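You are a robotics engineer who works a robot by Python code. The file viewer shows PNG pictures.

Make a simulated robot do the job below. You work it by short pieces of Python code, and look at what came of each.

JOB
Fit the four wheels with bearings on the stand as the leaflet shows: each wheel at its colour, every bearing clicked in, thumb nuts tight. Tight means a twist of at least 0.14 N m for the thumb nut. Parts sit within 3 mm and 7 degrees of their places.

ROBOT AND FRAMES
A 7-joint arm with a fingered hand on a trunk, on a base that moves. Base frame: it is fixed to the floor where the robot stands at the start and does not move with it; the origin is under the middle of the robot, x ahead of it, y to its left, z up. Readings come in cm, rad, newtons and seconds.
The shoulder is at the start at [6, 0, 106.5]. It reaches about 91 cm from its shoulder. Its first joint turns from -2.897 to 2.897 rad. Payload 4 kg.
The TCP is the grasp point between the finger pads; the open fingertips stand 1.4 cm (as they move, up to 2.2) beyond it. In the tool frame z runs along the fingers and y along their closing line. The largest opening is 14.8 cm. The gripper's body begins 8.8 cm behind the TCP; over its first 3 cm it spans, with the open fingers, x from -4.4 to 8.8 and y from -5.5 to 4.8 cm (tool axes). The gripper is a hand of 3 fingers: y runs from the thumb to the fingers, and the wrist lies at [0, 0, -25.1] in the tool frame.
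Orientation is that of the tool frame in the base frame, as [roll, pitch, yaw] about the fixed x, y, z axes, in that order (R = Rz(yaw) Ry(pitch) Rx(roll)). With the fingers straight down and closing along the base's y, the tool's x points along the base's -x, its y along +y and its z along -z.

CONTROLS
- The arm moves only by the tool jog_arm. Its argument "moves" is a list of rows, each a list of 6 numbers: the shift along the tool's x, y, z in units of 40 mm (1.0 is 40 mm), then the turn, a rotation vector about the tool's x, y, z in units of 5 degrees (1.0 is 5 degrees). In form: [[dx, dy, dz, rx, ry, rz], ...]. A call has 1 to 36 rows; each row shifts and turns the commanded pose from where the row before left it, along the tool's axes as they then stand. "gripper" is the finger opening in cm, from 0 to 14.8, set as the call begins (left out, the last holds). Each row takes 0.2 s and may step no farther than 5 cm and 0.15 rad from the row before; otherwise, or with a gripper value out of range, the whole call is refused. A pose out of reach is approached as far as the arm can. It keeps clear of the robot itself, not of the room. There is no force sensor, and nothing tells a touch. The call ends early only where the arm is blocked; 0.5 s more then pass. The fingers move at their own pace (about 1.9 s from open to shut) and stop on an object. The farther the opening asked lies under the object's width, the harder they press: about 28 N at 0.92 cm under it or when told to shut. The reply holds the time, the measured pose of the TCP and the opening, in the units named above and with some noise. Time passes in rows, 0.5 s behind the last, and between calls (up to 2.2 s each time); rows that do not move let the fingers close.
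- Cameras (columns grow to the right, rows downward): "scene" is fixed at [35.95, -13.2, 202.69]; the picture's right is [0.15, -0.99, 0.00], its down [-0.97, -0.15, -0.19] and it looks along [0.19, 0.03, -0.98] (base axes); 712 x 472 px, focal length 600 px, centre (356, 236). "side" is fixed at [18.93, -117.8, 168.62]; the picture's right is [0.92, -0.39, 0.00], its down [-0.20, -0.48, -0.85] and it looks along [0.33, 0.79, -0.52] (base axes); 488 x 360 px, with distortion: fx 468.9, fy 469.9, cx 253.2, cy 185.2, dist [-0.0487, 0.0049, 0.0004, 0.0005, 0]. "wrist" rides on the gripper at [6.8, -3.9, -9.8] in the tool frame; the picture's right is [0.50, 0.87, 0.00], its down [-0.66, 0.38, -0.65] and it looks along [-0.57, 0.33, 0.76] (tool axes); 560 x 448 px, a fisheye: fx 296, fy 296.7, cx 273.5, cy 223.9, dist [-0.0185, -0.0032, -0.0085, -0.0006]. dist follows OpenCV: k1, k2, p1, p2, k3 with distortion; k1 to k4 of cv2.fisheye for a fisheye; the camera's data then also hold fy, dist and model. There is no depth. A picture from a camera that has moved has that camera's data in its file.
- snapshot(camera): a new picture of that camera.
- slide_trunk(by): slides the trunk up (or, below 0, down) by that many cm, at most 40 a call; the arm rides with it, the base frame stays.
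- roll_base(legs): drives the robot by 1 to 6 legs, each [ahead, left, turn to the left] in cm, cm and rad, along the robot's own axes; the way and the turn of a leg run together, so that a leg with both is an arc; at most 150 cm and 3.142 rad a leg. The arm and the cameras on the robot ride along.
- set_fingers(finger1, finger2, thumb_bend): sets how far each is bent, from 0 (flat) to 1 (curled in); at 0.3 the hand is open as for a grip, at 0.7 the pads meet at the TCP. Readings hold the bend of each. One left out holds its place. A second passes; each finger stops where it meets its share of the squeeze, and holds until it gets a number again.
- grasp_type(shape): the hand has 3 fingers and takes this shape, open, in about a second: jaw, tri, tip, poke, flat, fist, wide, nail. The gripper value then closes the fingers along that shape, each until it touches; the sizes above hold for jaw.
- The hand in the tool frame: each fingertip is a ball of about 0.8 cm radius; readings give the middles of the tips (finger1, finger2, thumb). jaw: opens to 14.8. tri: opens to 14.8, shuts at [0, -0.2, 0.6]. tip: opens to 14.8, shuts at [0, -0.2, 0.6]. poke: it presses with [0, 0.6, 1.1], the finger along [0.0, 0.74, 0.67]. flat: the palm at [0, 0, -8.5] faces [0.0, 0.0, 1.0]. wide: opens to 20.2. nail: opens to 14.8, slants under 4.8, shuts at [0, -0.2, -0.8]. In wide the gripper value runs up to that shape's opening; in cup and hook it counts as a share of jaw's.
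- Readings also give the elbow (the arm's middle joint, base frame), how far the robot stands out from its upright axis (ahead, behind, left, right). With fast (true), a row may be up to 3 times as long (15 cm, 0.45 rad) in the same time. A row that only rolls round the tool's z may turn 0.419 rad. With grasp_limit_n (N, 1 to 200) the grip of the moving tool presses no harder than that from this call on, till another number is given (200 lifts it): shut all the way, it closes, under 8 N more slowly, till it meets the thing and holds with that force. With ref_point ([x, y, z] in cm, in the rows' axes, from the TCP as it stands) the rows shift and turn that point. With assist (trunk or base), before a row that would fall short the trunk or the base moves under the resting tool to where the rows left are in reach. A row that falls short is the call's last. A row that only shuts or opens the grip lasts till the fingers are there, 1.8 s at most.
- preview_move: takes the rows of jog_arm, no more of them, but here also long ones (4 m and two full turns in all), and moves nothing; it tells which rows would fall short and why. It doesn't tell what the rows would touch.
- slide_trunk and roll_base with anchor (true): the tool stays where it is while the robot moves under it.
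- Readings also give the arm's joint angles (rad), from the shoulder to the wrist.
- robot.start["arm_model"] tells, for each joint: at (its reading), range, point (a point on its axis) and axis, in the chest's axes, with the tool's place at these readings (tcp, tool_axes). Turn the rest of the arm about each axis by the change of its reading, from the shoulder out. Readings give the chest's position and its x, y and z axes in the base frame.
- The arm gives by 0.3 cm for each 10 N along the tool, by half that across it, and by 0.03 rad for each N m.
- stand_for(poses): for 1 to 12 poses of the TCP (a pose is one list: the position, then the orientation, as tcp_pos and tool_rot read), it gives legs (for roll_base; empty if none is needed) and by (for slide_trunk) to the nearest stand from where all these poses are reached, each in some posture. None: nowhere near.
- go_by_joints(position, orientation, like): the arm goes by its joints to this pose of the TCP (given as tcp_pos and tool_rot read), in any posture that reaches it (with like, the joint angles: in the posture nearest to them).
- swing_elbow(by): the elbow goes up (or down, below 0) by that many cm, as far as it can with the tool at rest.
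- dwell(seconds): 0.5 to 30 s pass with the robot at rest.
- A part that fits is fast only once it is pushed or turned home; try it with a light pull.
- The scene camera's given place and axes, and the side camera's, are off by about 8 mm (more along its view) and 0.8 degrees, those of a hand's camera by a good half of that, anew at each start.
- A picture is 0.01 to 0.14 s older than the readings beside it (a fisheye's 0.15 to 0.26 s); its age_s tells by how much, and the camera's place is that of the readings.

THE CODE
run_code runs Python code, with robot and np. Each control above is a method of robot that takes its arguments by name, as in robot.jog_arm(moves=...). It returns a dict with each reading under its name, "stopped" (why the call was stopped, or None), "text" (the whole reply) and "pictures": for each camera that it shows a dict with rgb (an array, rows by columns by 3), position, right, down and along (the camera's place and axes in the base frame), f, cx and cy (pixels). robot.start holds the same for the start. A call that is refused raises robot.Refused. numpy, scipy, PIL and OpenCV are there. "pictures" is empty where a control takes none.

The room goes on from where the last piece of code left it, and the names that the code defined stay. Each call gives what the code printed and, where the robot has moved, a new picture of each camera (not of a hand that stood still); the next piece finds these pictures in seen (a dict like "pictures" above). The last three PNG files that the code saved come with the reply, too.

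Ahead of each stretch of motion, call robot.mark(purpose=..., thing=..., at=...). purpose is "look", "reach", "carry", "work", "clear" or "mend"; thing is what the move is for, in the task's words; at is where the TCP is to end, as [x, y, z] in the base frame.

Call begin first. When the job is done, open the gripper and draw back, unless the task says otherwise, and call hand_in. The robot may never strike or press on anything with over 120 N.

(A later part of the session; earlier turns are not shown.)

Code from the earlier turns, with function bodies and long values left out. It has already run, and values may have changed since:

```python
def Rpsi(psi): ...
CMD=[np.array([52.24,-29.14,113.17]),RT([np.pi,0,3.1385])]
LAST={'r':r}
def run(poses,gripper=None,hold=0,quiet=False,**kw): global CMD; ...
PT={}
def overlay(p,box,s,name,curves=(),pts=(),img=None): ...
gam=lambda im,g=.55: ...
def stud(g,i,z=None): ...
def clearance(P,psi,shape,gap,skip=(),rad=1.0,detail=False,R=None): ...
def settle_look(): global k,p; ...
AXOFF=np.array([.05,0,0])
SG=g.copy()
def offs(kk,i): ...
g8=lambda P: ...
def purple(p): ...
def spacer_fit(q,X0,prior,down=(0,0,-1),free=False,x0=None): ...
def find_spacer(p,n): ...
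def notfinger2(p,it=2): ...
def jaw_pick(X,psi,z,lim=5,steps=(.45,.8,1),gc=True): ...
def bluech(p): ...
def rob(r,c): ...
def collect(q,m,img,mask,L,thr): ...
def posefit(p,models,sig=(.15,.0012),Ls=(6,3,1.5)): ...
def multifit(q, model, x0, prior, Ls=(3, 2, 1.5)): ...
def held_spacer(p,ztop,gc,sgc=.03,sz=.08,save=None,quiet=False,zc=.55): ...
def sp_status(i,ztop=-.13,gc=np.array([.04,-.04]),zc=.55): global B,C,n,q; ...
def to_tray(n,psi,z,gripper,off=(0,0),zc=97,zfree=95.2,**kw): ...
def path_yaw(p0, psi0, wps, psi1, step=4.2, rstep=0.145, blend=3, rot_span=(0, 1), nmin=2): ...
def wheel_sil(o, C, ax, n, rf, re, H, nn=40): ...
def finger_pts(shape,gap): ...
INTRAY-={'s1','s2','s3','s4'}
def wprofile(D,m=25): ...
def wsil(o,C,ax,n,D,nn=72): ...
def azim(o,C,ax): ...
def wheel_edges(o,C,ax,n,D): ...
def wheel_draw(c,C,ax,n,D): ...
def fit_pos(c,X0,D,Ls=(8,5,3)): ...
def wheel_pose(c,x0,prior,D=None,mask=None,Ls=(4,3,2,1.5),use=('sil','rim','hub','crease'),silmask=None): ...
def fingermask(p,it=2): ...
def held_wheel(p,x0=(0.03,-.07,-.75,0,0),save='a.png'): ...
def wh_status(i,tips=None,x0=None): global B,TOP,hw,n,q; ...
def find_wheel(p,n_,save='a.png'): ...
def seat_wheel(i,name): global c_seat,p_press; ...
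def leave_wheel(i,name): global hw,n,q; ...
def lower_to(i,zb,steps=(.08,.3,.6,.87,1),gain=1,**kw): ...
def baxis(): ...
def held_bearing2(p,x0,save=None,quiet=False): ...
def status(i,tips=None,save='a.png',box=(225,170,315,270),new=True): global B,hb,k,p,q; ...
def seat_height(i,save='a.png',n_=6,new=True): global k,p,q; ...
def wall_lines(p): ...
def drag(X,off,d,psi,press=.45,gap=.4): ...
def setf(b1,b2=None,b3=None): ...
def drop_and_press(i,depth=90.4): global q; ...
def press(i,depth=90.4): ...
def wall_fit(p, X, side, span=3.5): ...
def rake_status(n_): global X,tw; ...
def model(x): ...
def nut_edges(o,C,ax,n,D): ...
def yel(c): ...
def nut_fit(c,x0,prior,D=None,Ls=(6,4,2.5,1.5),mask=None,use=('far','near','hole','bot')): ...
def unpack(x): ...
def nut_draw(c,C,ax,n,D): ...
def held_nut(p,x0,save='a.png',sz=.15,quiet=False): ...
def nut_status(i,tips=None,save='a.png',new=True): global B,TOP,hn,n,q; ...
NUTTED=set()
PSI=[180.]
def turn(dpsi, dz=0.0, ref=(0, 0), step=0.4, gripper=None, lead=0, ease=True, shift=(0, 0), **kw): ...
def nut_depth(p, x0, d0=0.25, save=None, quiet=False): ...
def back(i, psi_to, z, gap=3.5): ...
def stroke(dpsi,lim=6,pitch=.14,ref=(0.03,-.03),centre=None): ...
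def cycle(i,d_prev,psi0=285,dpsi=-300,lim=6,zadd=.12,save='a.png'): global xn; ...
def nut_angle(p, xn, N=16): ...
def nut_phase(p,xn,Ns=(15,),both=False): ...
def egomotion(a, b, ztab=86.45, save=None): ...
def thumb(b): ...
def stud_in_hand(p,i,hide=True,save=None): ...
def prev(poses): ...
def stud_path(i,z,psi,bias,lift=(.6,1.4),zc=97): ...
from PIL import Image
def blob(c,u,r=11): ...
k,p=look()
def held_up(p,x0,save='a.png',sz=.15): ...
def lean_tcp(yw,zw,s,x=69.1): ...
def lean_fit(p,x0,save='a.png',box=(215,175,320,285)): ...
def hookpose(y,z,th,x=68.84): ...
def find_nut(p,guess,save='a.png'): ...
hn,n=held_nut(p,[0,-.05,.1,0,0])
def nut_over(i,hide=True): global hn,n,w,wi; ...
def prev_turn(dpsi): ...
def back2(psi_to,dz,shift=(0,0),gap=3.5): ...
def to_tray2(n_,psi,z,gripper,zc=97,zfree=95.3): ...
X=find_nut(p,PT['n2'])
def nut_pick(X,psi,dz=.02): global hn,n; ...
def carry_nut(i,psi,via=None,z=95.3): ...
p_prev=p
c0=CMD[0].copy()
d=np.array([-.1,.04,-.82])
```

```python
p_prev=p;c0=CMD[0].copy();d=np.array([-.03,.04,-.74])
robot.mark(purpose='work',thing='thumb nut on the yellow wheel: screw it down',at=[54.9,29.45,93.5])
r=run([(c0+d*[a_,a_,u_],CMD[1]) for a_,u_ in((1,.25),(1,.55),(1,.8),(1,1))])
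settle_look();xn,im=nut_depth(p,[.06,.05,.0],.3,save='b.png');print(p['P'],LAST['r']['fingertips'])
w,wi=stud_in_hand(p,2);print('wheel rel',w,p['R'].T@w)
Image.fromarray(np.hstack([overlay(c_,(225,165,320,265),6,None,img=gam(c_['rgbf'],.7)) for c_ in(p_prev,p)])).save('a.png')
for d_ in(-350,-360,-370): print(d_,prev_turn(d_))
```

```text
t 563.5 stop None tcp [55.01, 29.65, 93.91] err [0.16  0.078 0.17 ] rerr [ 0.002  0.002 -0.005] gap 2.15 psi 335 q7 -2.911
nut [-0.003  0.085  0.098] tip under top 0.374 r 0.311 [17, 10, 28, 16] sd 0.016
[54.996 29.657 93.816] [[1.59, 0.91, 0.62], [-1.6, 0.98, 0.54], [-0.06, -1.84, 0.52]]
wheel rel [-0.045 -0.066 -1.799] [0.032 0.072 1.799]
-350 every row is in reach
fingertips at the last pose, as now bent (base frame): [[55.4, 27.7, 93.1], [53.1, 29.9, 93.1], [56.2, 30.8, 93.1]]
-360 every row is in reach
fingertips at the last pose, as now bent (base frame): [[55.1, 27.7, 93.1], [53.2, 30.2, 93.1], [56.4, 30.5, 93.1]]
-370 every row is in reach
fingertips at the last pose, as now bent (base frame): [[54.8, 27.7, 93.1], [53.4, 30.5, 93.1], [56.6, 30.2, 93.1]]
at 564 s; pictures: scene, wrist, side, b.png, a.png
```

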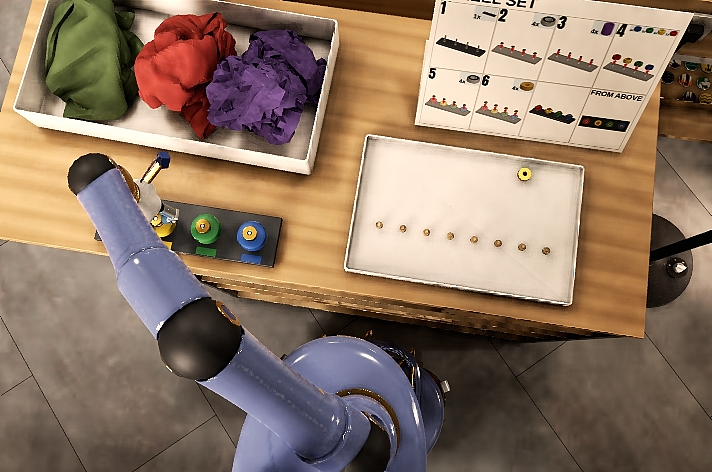

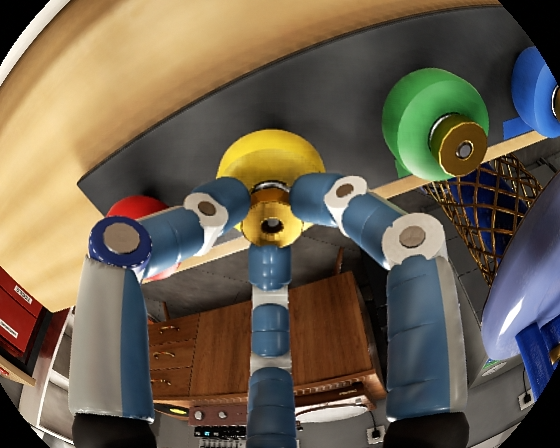

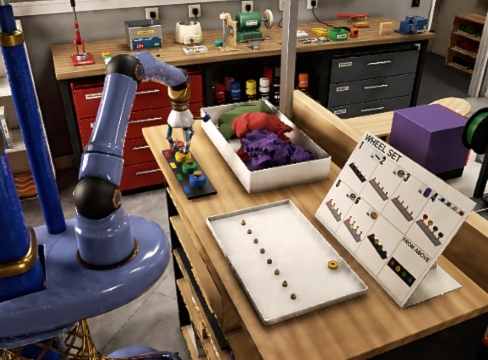

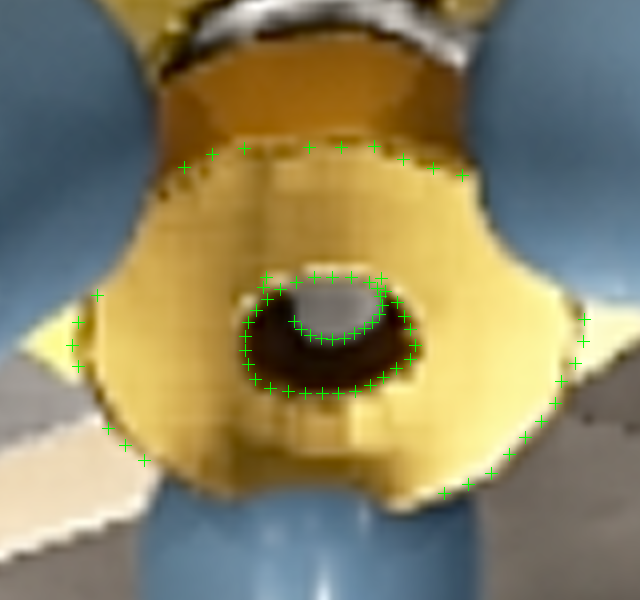

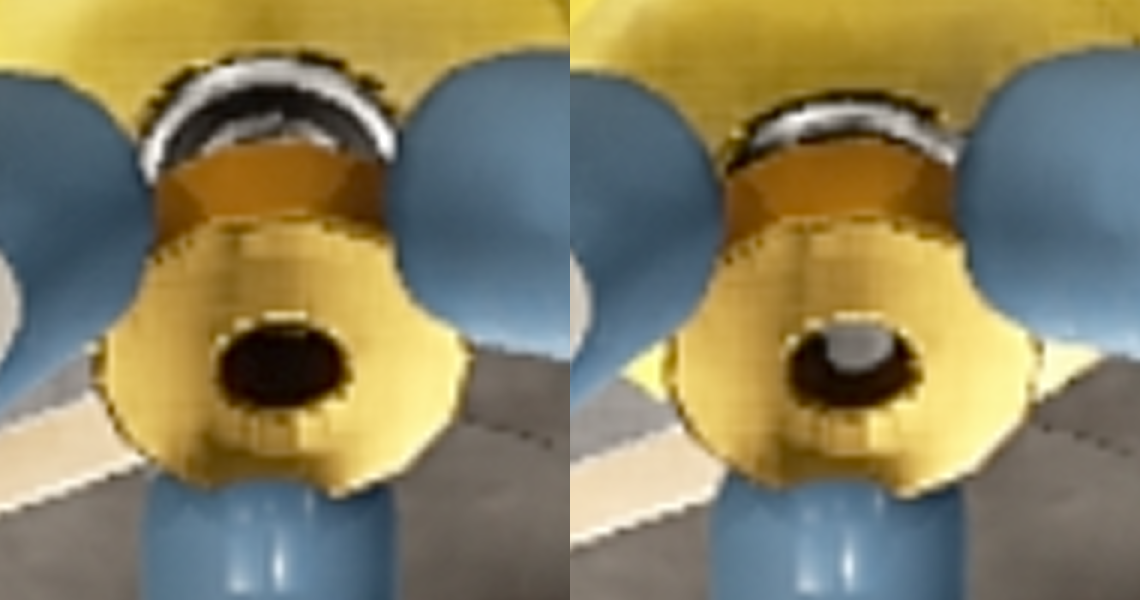

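```python
r=turn(-365,dz=-.125,ref=(.03,.06),shift=(0,0))
print(r['joint angles'],r['fingertips'],r['elbow'])
settle_look();xn,im=nut_depth(p,[.04,.05,0],.2,save='a.png');print(p['P'])
w,wi=stud_in_hand(p,2);print('wheel rel',w,p['R'].T@w,wi['n'])
```

```text
t 568.0 stop None tcp [54.88, 29.52, 93.64] err [ 0.025 -0.049  0.025] rerr [ 0.002 -0.003 -0.007] gap 2.22 psi 330 q7 2.913
[-1.593, 1.124, -1.361, 1.374, 1.091, 1.468, 2.913] [[1.64, 0.99, 0.52], [-1.7, 0.88, 0.65], [0.04, -1.84, 0.41]] [24.93, 17.32, 120.5]
nut [-0.016  0.043  0.076] tip under top 0.181 r 0.294 [17, 9, 28, 20] sd 0.013
[54.961 29.57  93.621]
wheel rel [-0.01  -0.041 -1.578] [0.032 0.033 1.577] [28, 15]
at 568 s; pictures: scene, wrist, side, a.png
```

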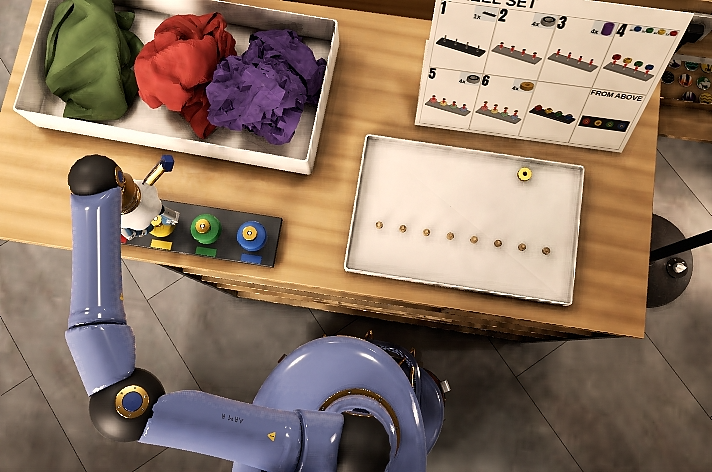

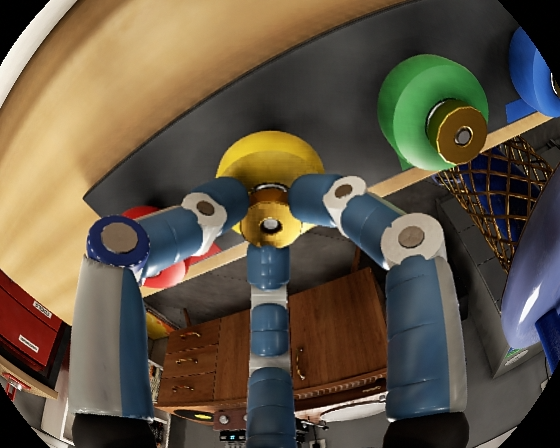

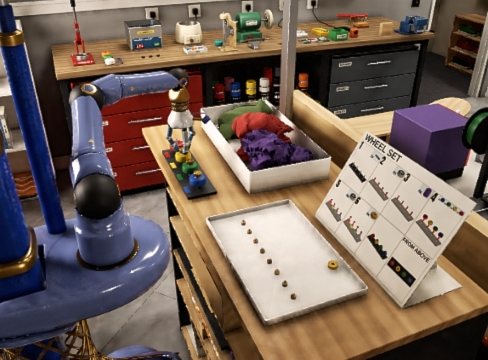

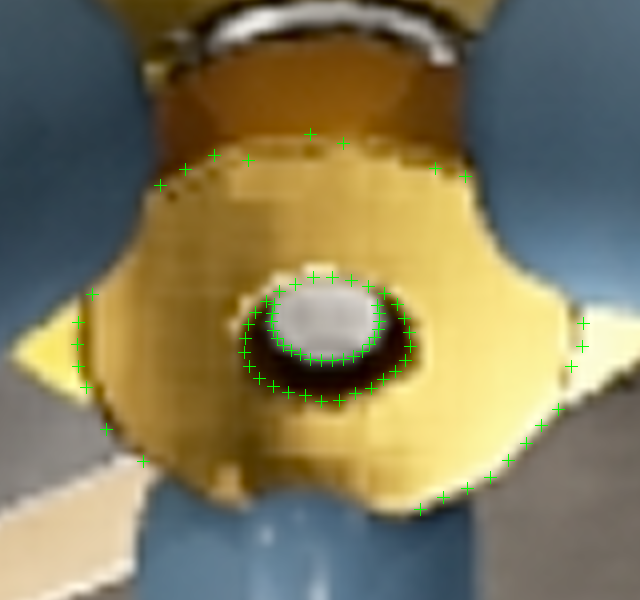

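```python
r=back2(333,dz=.08,shift=(.04,0));print(r['joint angles'])
settle_look();xn,im=nut_depth(p,[.0,0,0.05],.18,save='a.png');print(p['P'])
w,wi=stud_in_hand(p,2);print('wheel rel',w,p['R'].T@w,wi['n'],PSI)
```

```text
t 573.4 stop None tcp [54.86, 29.53, 93.65] err [-0.035 -0.039 -0.045] rerr [-0.002 -0.002  0.003] gap 3.44 psi 333 q7 -2.89
[-1.038, 0.686, -0.185, 1.37, 0.129, 1.1, -2.89]
nut [-0.033  0.043  0.1  ] tip under top 0.184 r 0.293 [21, 17, 28, 20] sd 0.013
[54.971 29.523 93.6  ]
wheel rel [ 0.029 -0.052 -1.538] [0.056 0.003 1.539] [27, 13] [333.0]
at 574 s; pictures: scene, wrist, side, a.png
```

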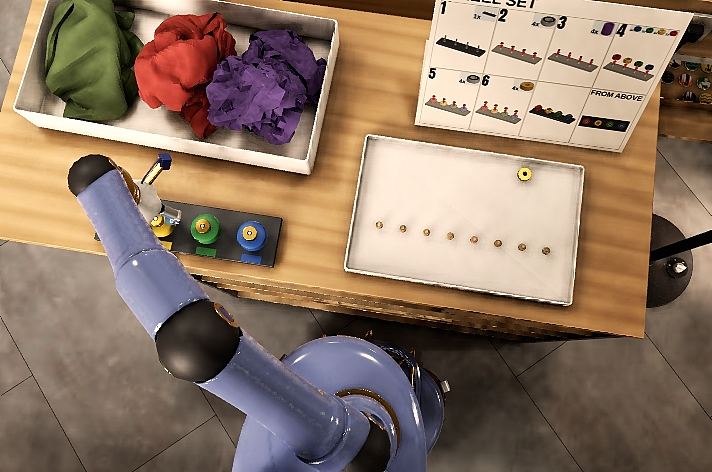

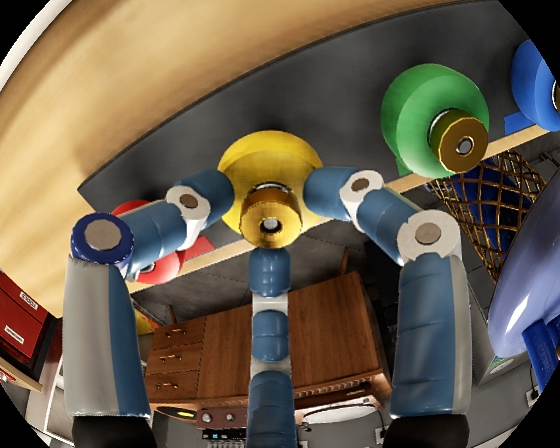

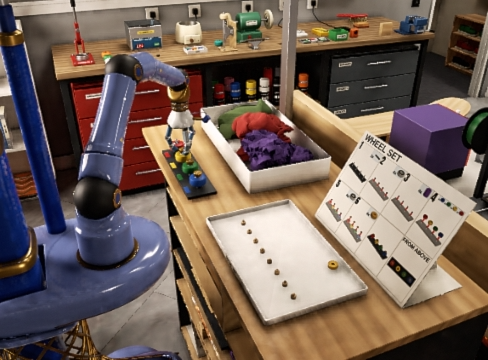

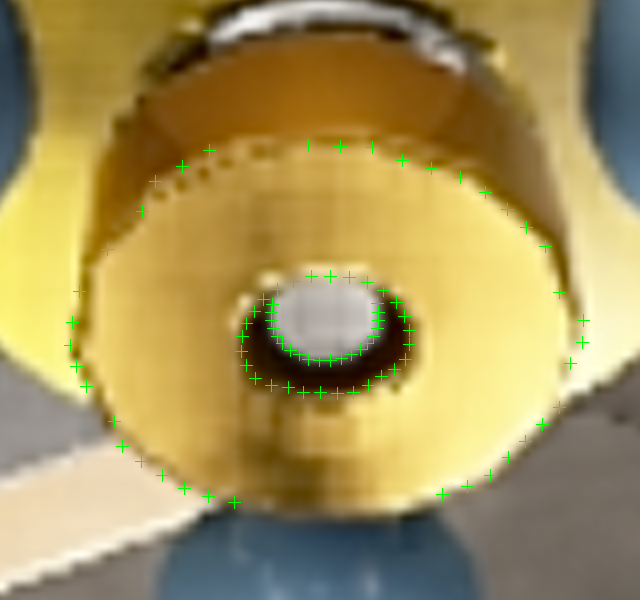

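```python
run([],gripper=0,hold=1,grasp_limit_n=6)
r=turn(-360,dz=-.125,ref=(.02,.02));print(r['fingertips'],r['joint angles'])
if not r['stopped']:
    r=back2(333,dz=.05)
    settle_look();xn,im=nut_depth(p,[.0,0,0.05],.06,save='a.png');print(p['P'])
    w,wi=stud_in_hand(p,2);print('wheel rel',w,p['R'].T@w,wi['n'],PSI)
```

```text
t 575.0 stop None tcp [55.0, 29.5, 93.58] err [ 0.105 -0.069 -0.115] rerr [-0.003  0.    -0.001] gap 2.26 psi 333 q7 -2.887
t 578.8 stop None tcp [54.96, 29.47, 93.57] err [ 0.065 -0.099 -0.   ] rerr [ 0.002 -0.004 -0.004] gap 2.25 psi 333 q7 2.861
[[1.7, 0.9, 0.6], [-1.77, 0.89, 0.47], [0.0, -1.82, 0.62]] [-1.595, 1.115, -1.344, 1.384, 1.079, 1.449, 2.861]
t 583.6 stop None tcp [54.88, 29.46, 93.53] err [-0.015 -0.109 -0.09 ] rerr [-0.003 -0.    -0.   ] gap 3.41 psi 333 q7 -2.882
nut [-0.121 -0.008  0.151] tip under top 0.117 r 0.308 [23, 19, 20, 20] sd 0.013
[54.952 29.46  93.53 ]
wheel rel [ 0.075  0.035 -1.444] [ 0.009 -0.081  1.444] [26, 13] [333.0]
at 584 s; pictures: scene, wrist, side, a.png
```

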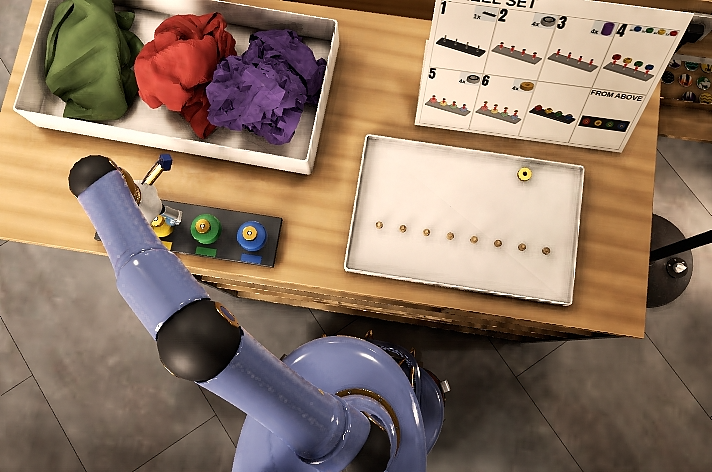

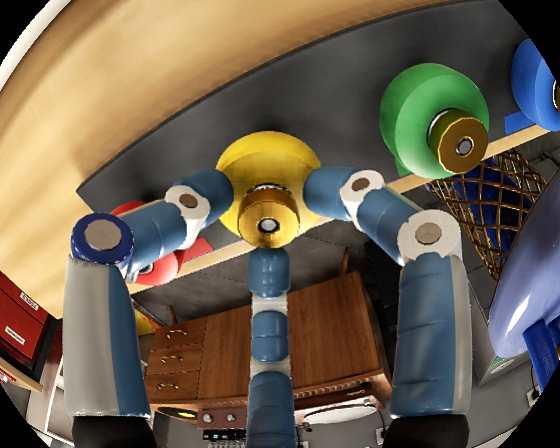

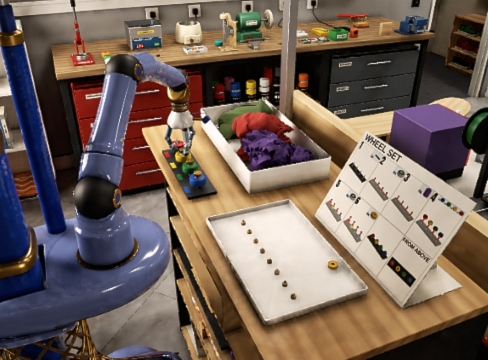

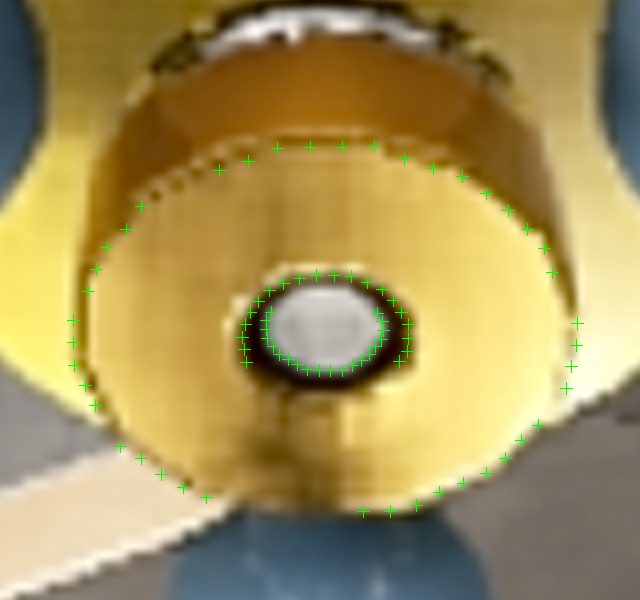

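```python
run([(CMD[0]+[.03,.05,0],CMD[1])],gripper=0,hold=1,grasp_limit_n=6)
r=turn(-362,dz=-.08,ref=(.0,-.02));print(r['fingertips'],r['joint angles'])
settle_look();xn,im=nut_depth(p,[.0,0,0.1],-.02,save='a.png');print(p['P'])
w,wi=stud_in_hand(p,2);print('wheel rel',w,p['R'].T@w,wi['n'],PSI)
```

```text
t 585.4 stop None tcp [55.12, 29.56, 93.57] err [ 0.195 -0.059 -0.05 ] rerr [-0.001 -0.002 -0.003] gap 2.05 psi 333 q7 -2.878
t 589.3 stop None tcp [55.07, 29.44, 93.3] err [ 0.145 -0.18  -0.24 ] rerr [ 0.002 -0.005 -0.006] gap 2.05 psi 331 q7 2.892
[[1.71, 0.55, 0.67], [-1.47, 1.05, 0.46], [-0.02, -1.64, 0.69]] [-1.597, 1.127, -1.358, 1.382, 1.094, 1.457, 2.892]
nut [-0.045  0.036  0.012] tip under top -0.017 r 0.297 [16, 9, 20, 20] sd 0.014
[55.043 29.445 93.314]
wheel rel [ 0.023 -0.03  -1.22 ] [0.037 0.003 1.22 ] [26, 13] [-29.0]
at 590 s; pictures: scene, wrist, side, a.png
```

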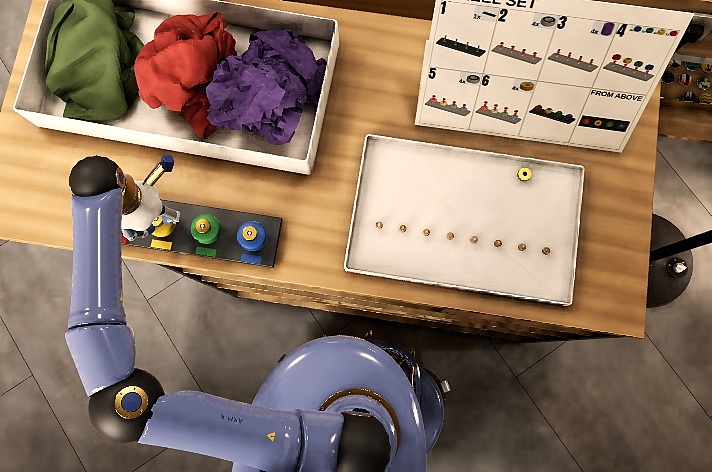

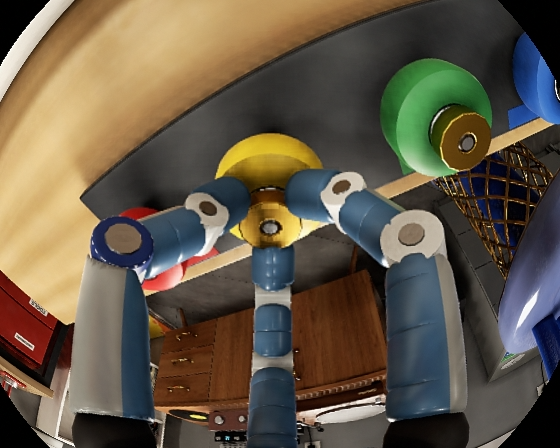

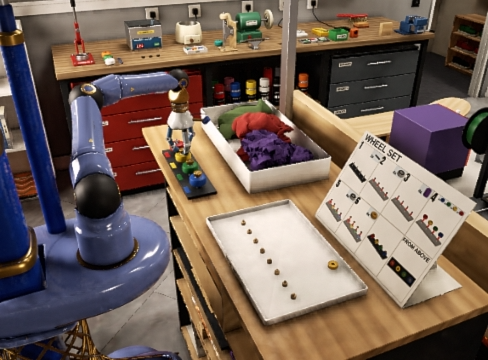

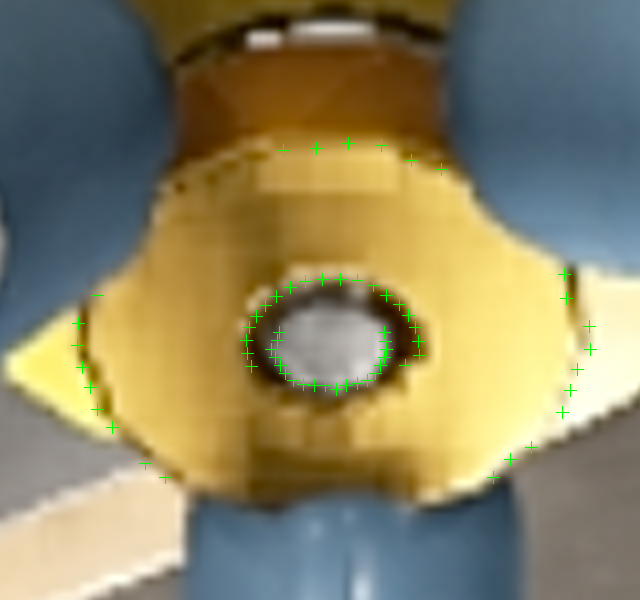

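```python
r=back2(70,dz=.06,gap=3.8);print(r['joint angles'])
settle_look();xn,im=nut_depth(p,[.0,-.03,.12],-.03,save='a.png');print(p['P'],LAST['r']['fingertips'],LAST['r']['bend'])
w,wi=stud_in_hand(p,2);print('wheel rel',w,p['R'].T@w,wi['n'],PSI,nut_phase(p,xn,(14,),both=True))
```

```text
t 592.4 stop None tcp [54.87, 29.51, 93.47] err [-0.055 -0.11  -0.13 ] rerr [ 0.     0.    -0.001] gap 3.77 psi 70 q7 1.255
[-1.532, 0.976, -1.124, 1.375, 0.878, 1.328, 1.255]
nut [-0.108 -0.006  0.268] tip under top 0.018 r 0.312 [24, 17, 19, 19] sd 0.014
[54.877 29.593 93.425] [[2.33, 1.38, 0.53], [-2.28, 1.27, 0.62], [-0.01, -2.7, 0.59]] [0.6, 0.6, 0.6]
wheel rel [-0.054  0.136 -1.41 ] [ 0.048 -0.137  1.41 ] [27, 14] [70.0] [(14, 0.0088, 10.5)]
at 593 s; pictures: scene, wrist, side, a.png
```

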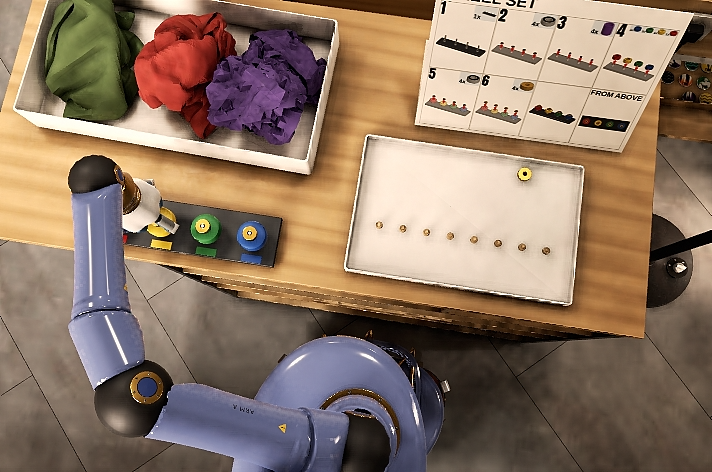

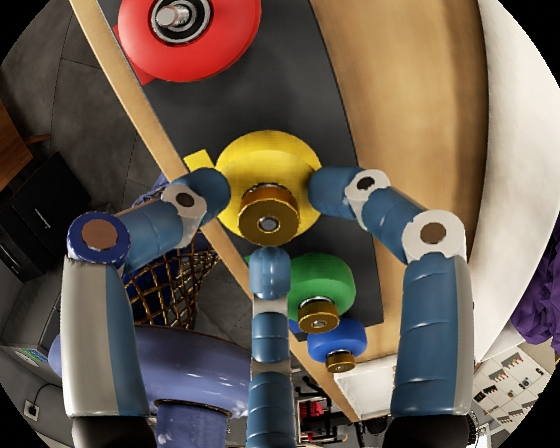

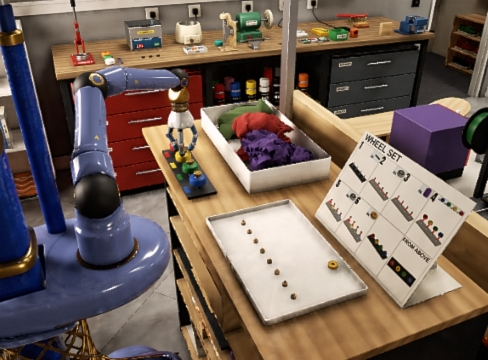

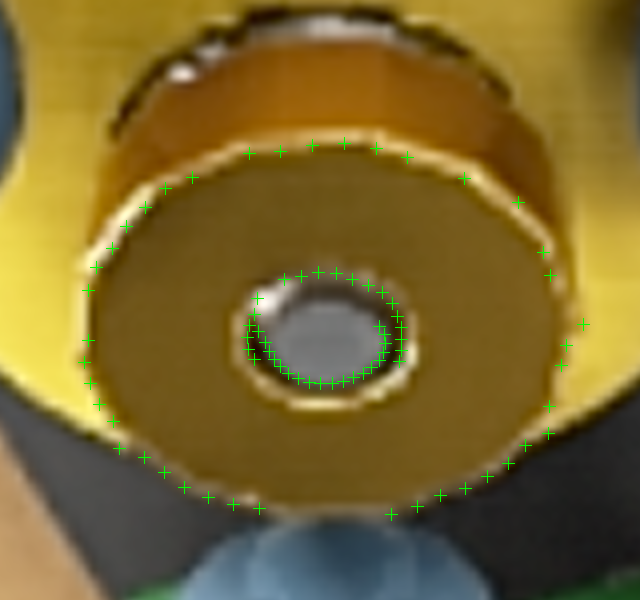

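```python
robot.mark(purpose='work',thing='thumb nut on the yellow wheel: tighten',at=[54.85,29.6,93.5])
run([(CMD[0]+[-.04,.1,0],CMD[1])],grasp_limit_n=24,quiet=True)
thumb(.74)
r=turn(-80,ref=(.02,-.02),step=.16,ease=False);print(r['fingertips'],r['bend'],r['joint angles'])
pa=settle_look();g=-(pa['R'].T@(pa['P']-CMD[0]));print(pa['P'],CMD[0],g)
xa,ima=nut_depth(pa,[g[0],g[1],.1],-.03,save='a.png');print(nut_phase(pa,xa,(14,),both=True))
```

```text
594.5 1.8 [0.6, 0.6, 0.7] [[2.33, 1.38, 0.53], [-2.28, 1.27, 0.62], [-0.01, -1.07, 0.71]] [54.46, 30.22, 93.47]
t 596.7 stop None tcp [54.23, 30.57, 93.47] err [-0.629  0.825 -0.13 ] rerr [0.012 0.007 0.019] gap 2.1 psi 350 q7 2.571
[[2.73, 1.24, 0.74], [-2.28, 1.27, 0.62], [-0.03, -0.9, 0.69]] [0.57, 0.6, 0.7] [-1.59, 1.094, -1.306, 1.367, 1.061, 1.438, 2.571]
[54.254 30.552 93.442] [54.859 29.745 93.6  ] [ 0.976  0.245 -0.172]
nut [1.116 0.422 0.176] tip under top -0.018 r 0.310 [20, 11, 20, 20] sd 0.014
[(14, 0.0137, 0.8)]
at 597 s; pictures: scene, wrist, side, a.png
```

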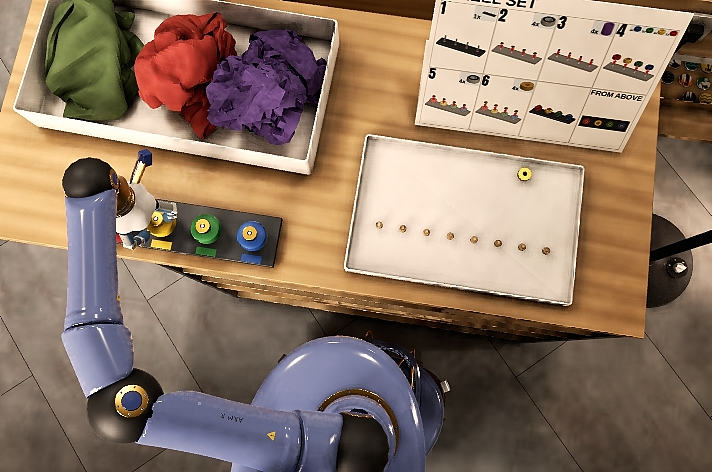

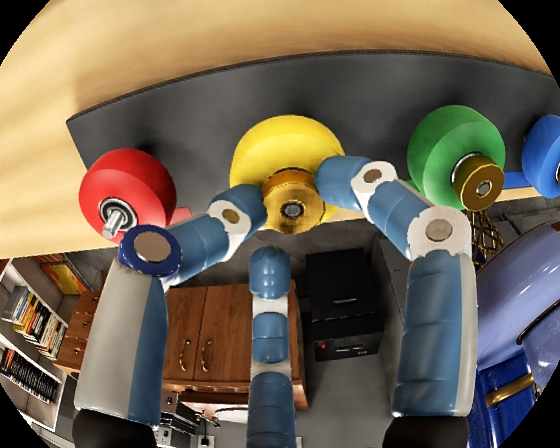

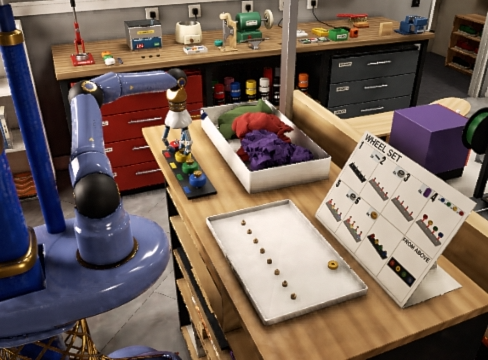

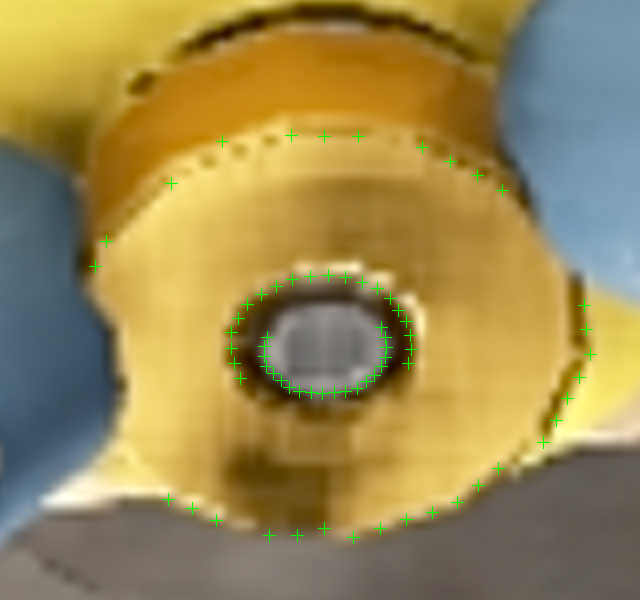

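```python
robot.mark(purpose='clear',thing='thumb nut on the yellow wheel',at=[54.85,29.6,95.3])
r=run([],gripper=4.4,hold=2);pb=settle_look()
xb,imb=nut_depth(pb,[.05,0,.1],-.03,save='b.png');print(nut_phase(pb,xb,(14,),both=True),pb['P'],LAST['r']['finger_gap'],'spring-back',xa[:3]-xb[:3])
NUTTED.add(2);pb_y=pb
print(clearance(np.r_[PT['n4'][:2],88.05],120,'jaw',3.6,skip=('n4',),detail=True))
assert np.hypot(*xb[:2])<.35
robot.mark(purpose='reach',thing='thumb nut for the red wheel',at=[75.54,-39.34,88.05])
r=to_tray2('n4',120,90.6,3.6)
settle_look();X=find_nut(p,PT['n4']);print(CMD[0],prev([tuple(CMD)]))
```

```text
t 598.9 stop None tcp [54.84, 29.58, 93.41] err [-0.019 -0.165 -0.19 ] rerr [ 0.003 -0.002 -0.001] gap 4.66 psi 350 q7 2.574
nut [0.043 0.034 0.182] tip under top 0.005 r 0.313 [27, 20, 19, 20] sd 0.013
[(14, 0.0106, 0.2)] [54.833 29.578 93.37 ] 4.44 spring-back [ 1.073  0.389 -0.006]
[(np.float64(0.42), 'wallB'), (np.float64(6.51), 'wallR'), (np.float64(8.56), 'peg6'), (np.float64(9.2), 'peg5')]
22 every row is in reach
fingertips at the 
t 604.2 stop None tcp [75.48, -39.42, 90.54] err [-0.057 -0.083 -0.06 ] rerr [-0.001  0.002  0.   ] gap 3.52 psi 120 q7 -0.782
nut [ 75.605 -39.257  87.9  ] [27, 17, 28, 22] [0.011 0.018 0.033] P [ 75.442 -39.498  90.58 ] rel [ 0.163  0.241 -2.68 ]
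[ 75.537 -39.337  90.6  ] every row is in reach
fingertips at the last pose, as now bent (base frame): [[76.7, -37.3, 89.9], [76.8, -41.7, 89.9], [72.9, -39.5, 89.9]]
at 605 s; pictures: scene, wrist, side, b.png, a.png
```

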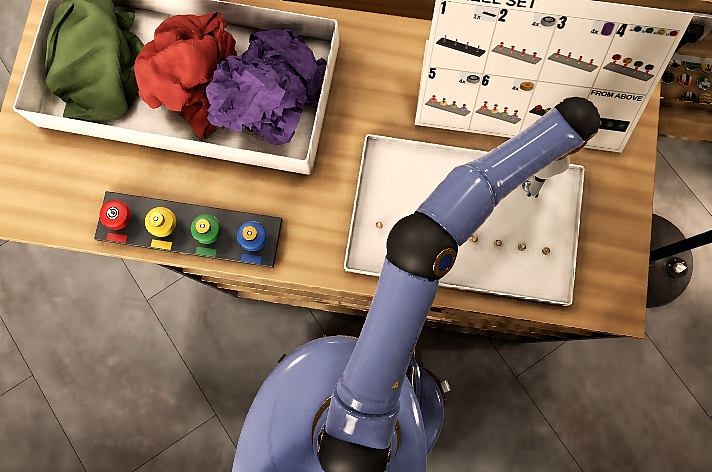

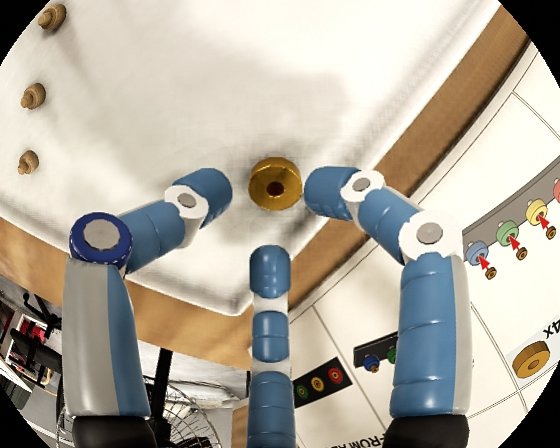

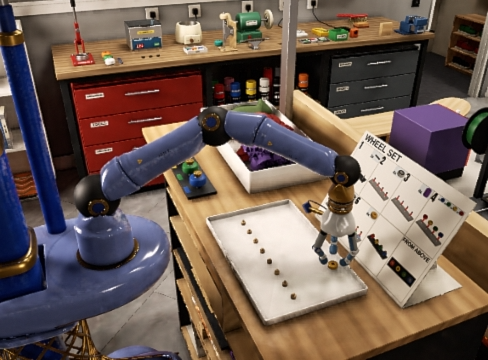

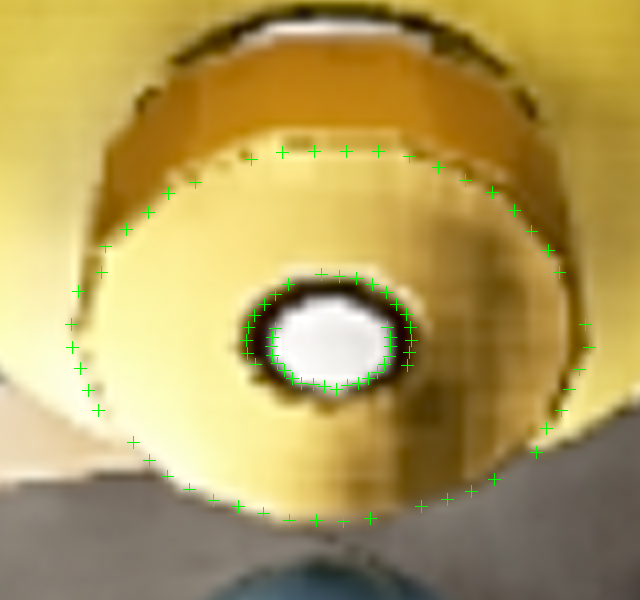

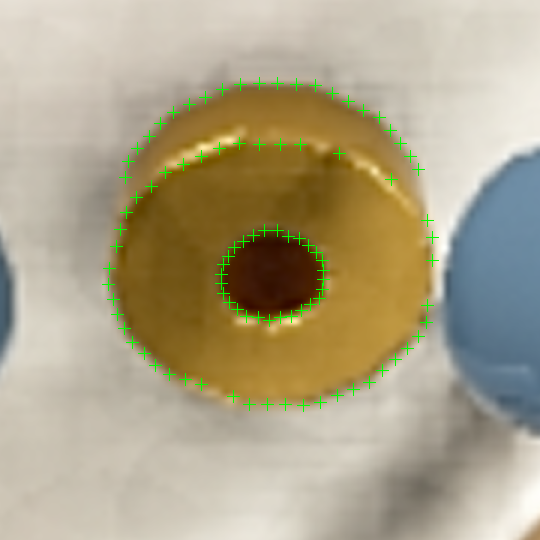

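```python
nut_pick(X+np.array([-.02,.04,0,0,0]),120,dz=.07)
```

```text
t 605.8 stop None tcp [75.63, -39.28, 88.02] err [ 0.045 -0.063  0.05 ] rerr [-0.001 -0.001  0.   ] gap 3.56 psi 120 q7 -0.789
t 606.5 stop None tcp [75.53, -39.4, 88.04] err [-0.055 -0.183  0.07 ] rerr [-0.003 -0.001  0.   ] gap 2.12 psi 120 q7 -0.787
2.19 [[1.68, 0.89, 0.49], [-1.58, 0.92, 0.59], [-0.04, -1.71, 0.51]]
nut top [0.08  0.024 0.101] tilt [0.006 0.043] sd [0.022 0.013 0.032 0.011 0.01 ] [22, 12, 27, 13]
[ 75.54  -39.334  87.948] [ 75.585 -39.217  87.97 ]
every row is in reach
fingertips at the last pose, as now bent (base frame): [[76.5, -37.5, 87.4], [76.5, -40.8, 87.3], [73.9, -39.2, 87.4]]
at 607 s; pictures: scene, wrist, side, a.png
```

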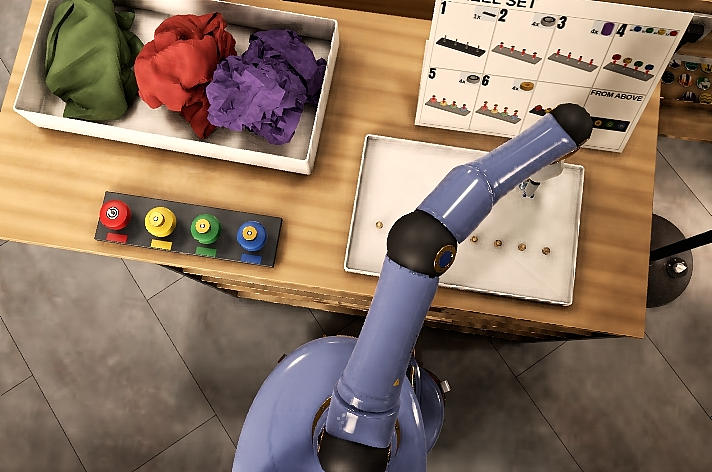

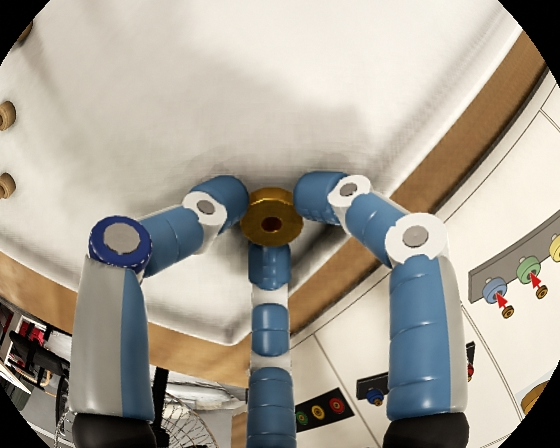

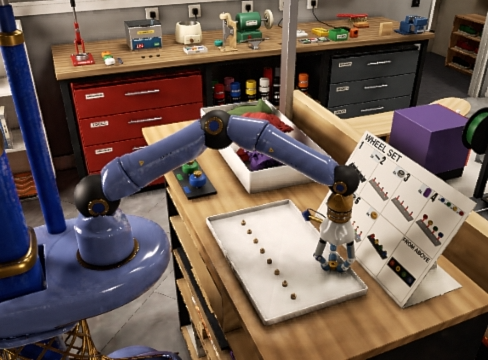

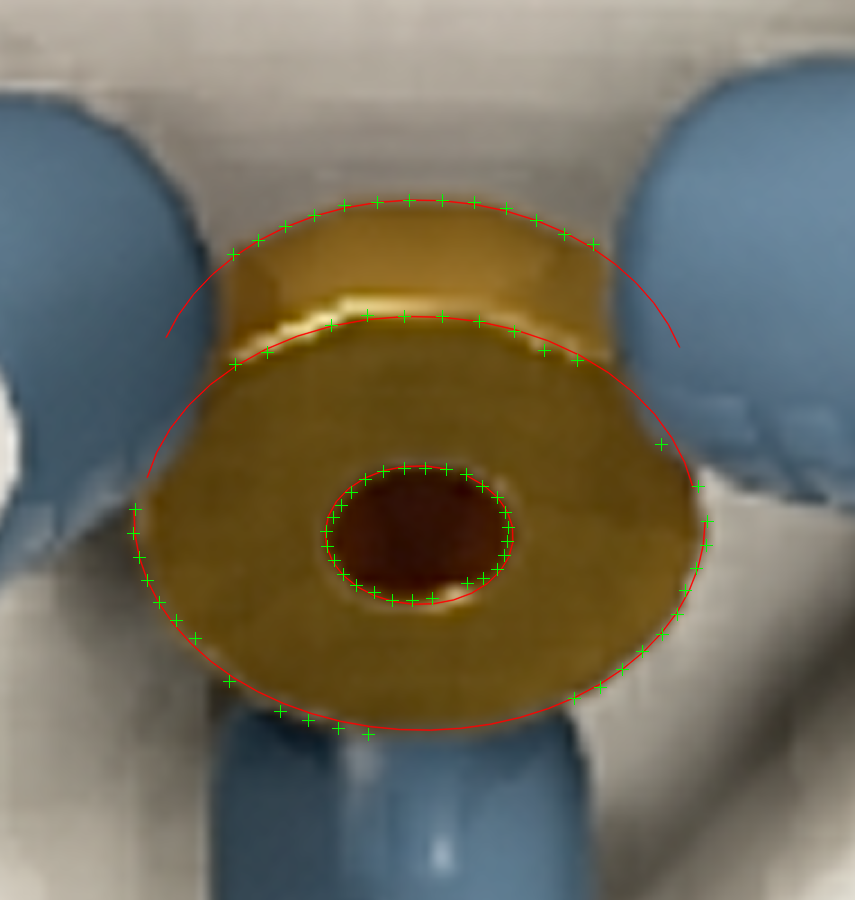

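```python
p_prev=p;settle_look();print(LAST['r']['finger_gap'],LAST['r']['fingertips'],LAST['r']['bend']);hn,n=held_nut(p,hn,save=None)
Image.fromarray(np.hstack([overlay(c_,(225,165,320,265),6,None,img=gam(c_['rgbf'],.7)) for c_ in(p_prev,p)])).save('a.png')
```

```text
2.22 [[1.68, 0.89, 0.49], [-1.58, 0.92, 0.59], [-0.04, -1.71, 0.51]] [0.64, 0.65, 0.64]
nut top [0.138 0.031 0.01 ] tilt [0.01  0.036] sd [0.024 0.015 0.034 0.011 0.011] [19, 11, 28, 11]
at 608 s; pictures: scene, wrist, side, a.png
```

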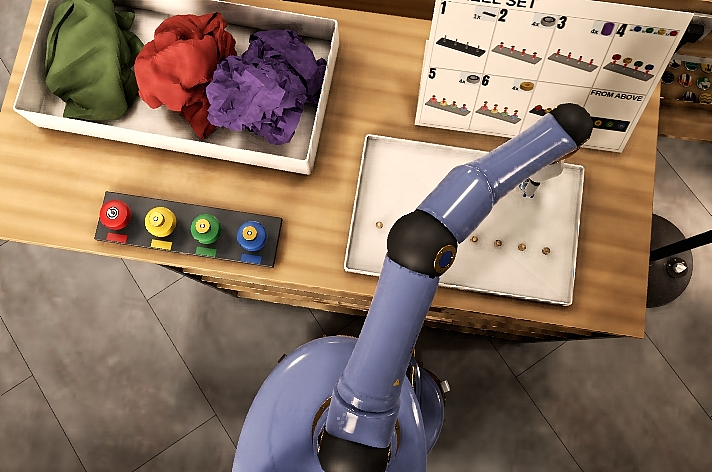

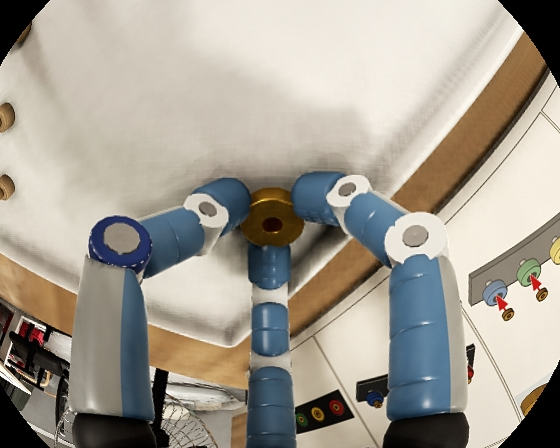

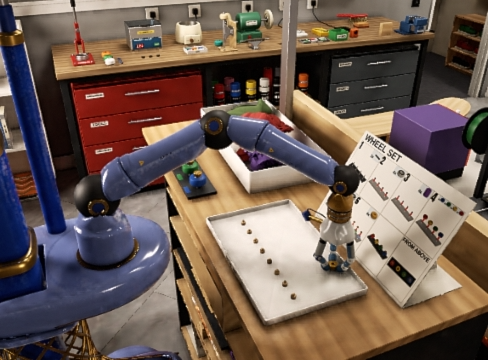

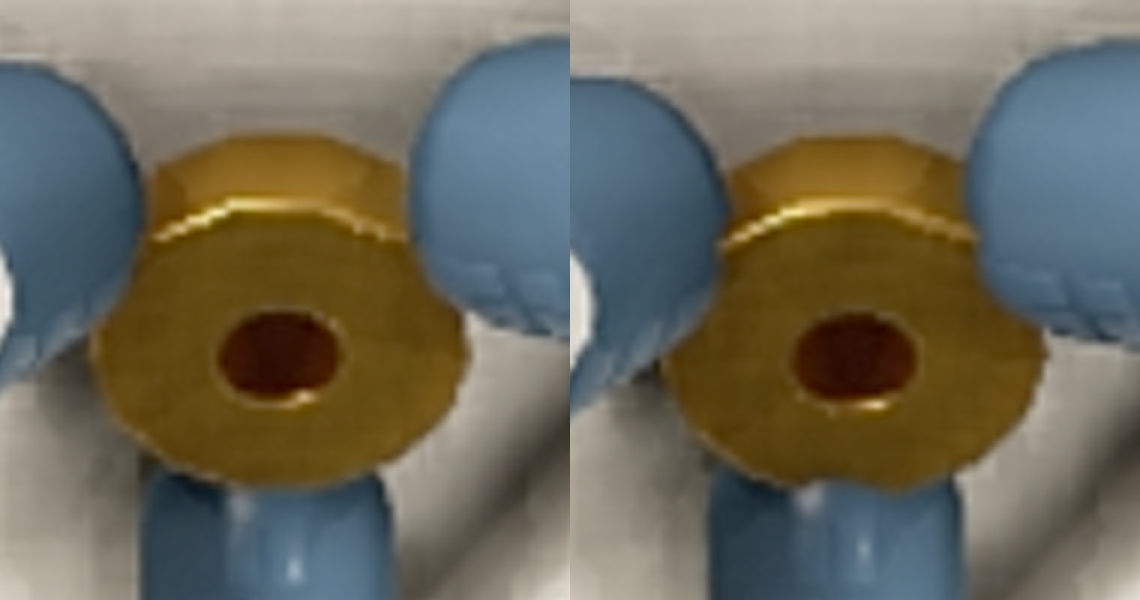

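```python
robot.mark(purpose='carry',thing='thumb nut for the red wheel',at=[54.85,38.3,93.9])
hn[:2]=[.1,.03];CMD[0]=CMD[0]+[0.03,.02,-.05]
r=carry_nut(3,340,via=[np.r_[57.5,0,97.5]],z=95.35);INTRAY.discard('n4')
ob,ot=nut_over(3);print(prev([tuple(CMD)]),CMD[0],LAST['r']['fingertips'])
```

```text
36 every row is in reach
fingertips at the last pose, as now be
t 615.2 stop None tcp [55.05, 38.45, 95.16] err [ 0.115  0.047 -0.19 ] rerr [-0.003 -0.    -0.   ] gap 2.04 psi 340 q7 -2.806
[-0.976, 0.941, 0.08, 0.841, -0.066, 1.363, -2.806]
nut top [ 0.195  0.022 -0.093] tilt [0.008 0.059] sd [0.029 0.016 0.04  0.011 0.012] [15, 10, 24, 11]
P [54.977 38.489 95.181] wheel [55.11  38.509 91.991] [35, 18] axis [ 0.043 -0.041 -0.998]
nut bottom - stud tip [ 0.032 -0.237  0.445] nut top - axis [-0.024 -0.184]
every row is in reach
fingertips at the last pose, as now bent (base frame): [[55.3, 36.5, 94.8], [53.3, 39.1, 94.7], [56.3, 39.5, 94.8]] [54.935 38.403 95.35 ] [[1.69, 1.06, 0.49], [-1.58, 0.92, 0.59], [-0.04, -1.71, 0.51]]
at 616 s; pictures: scene, wrist, side, b.png, a.png
```

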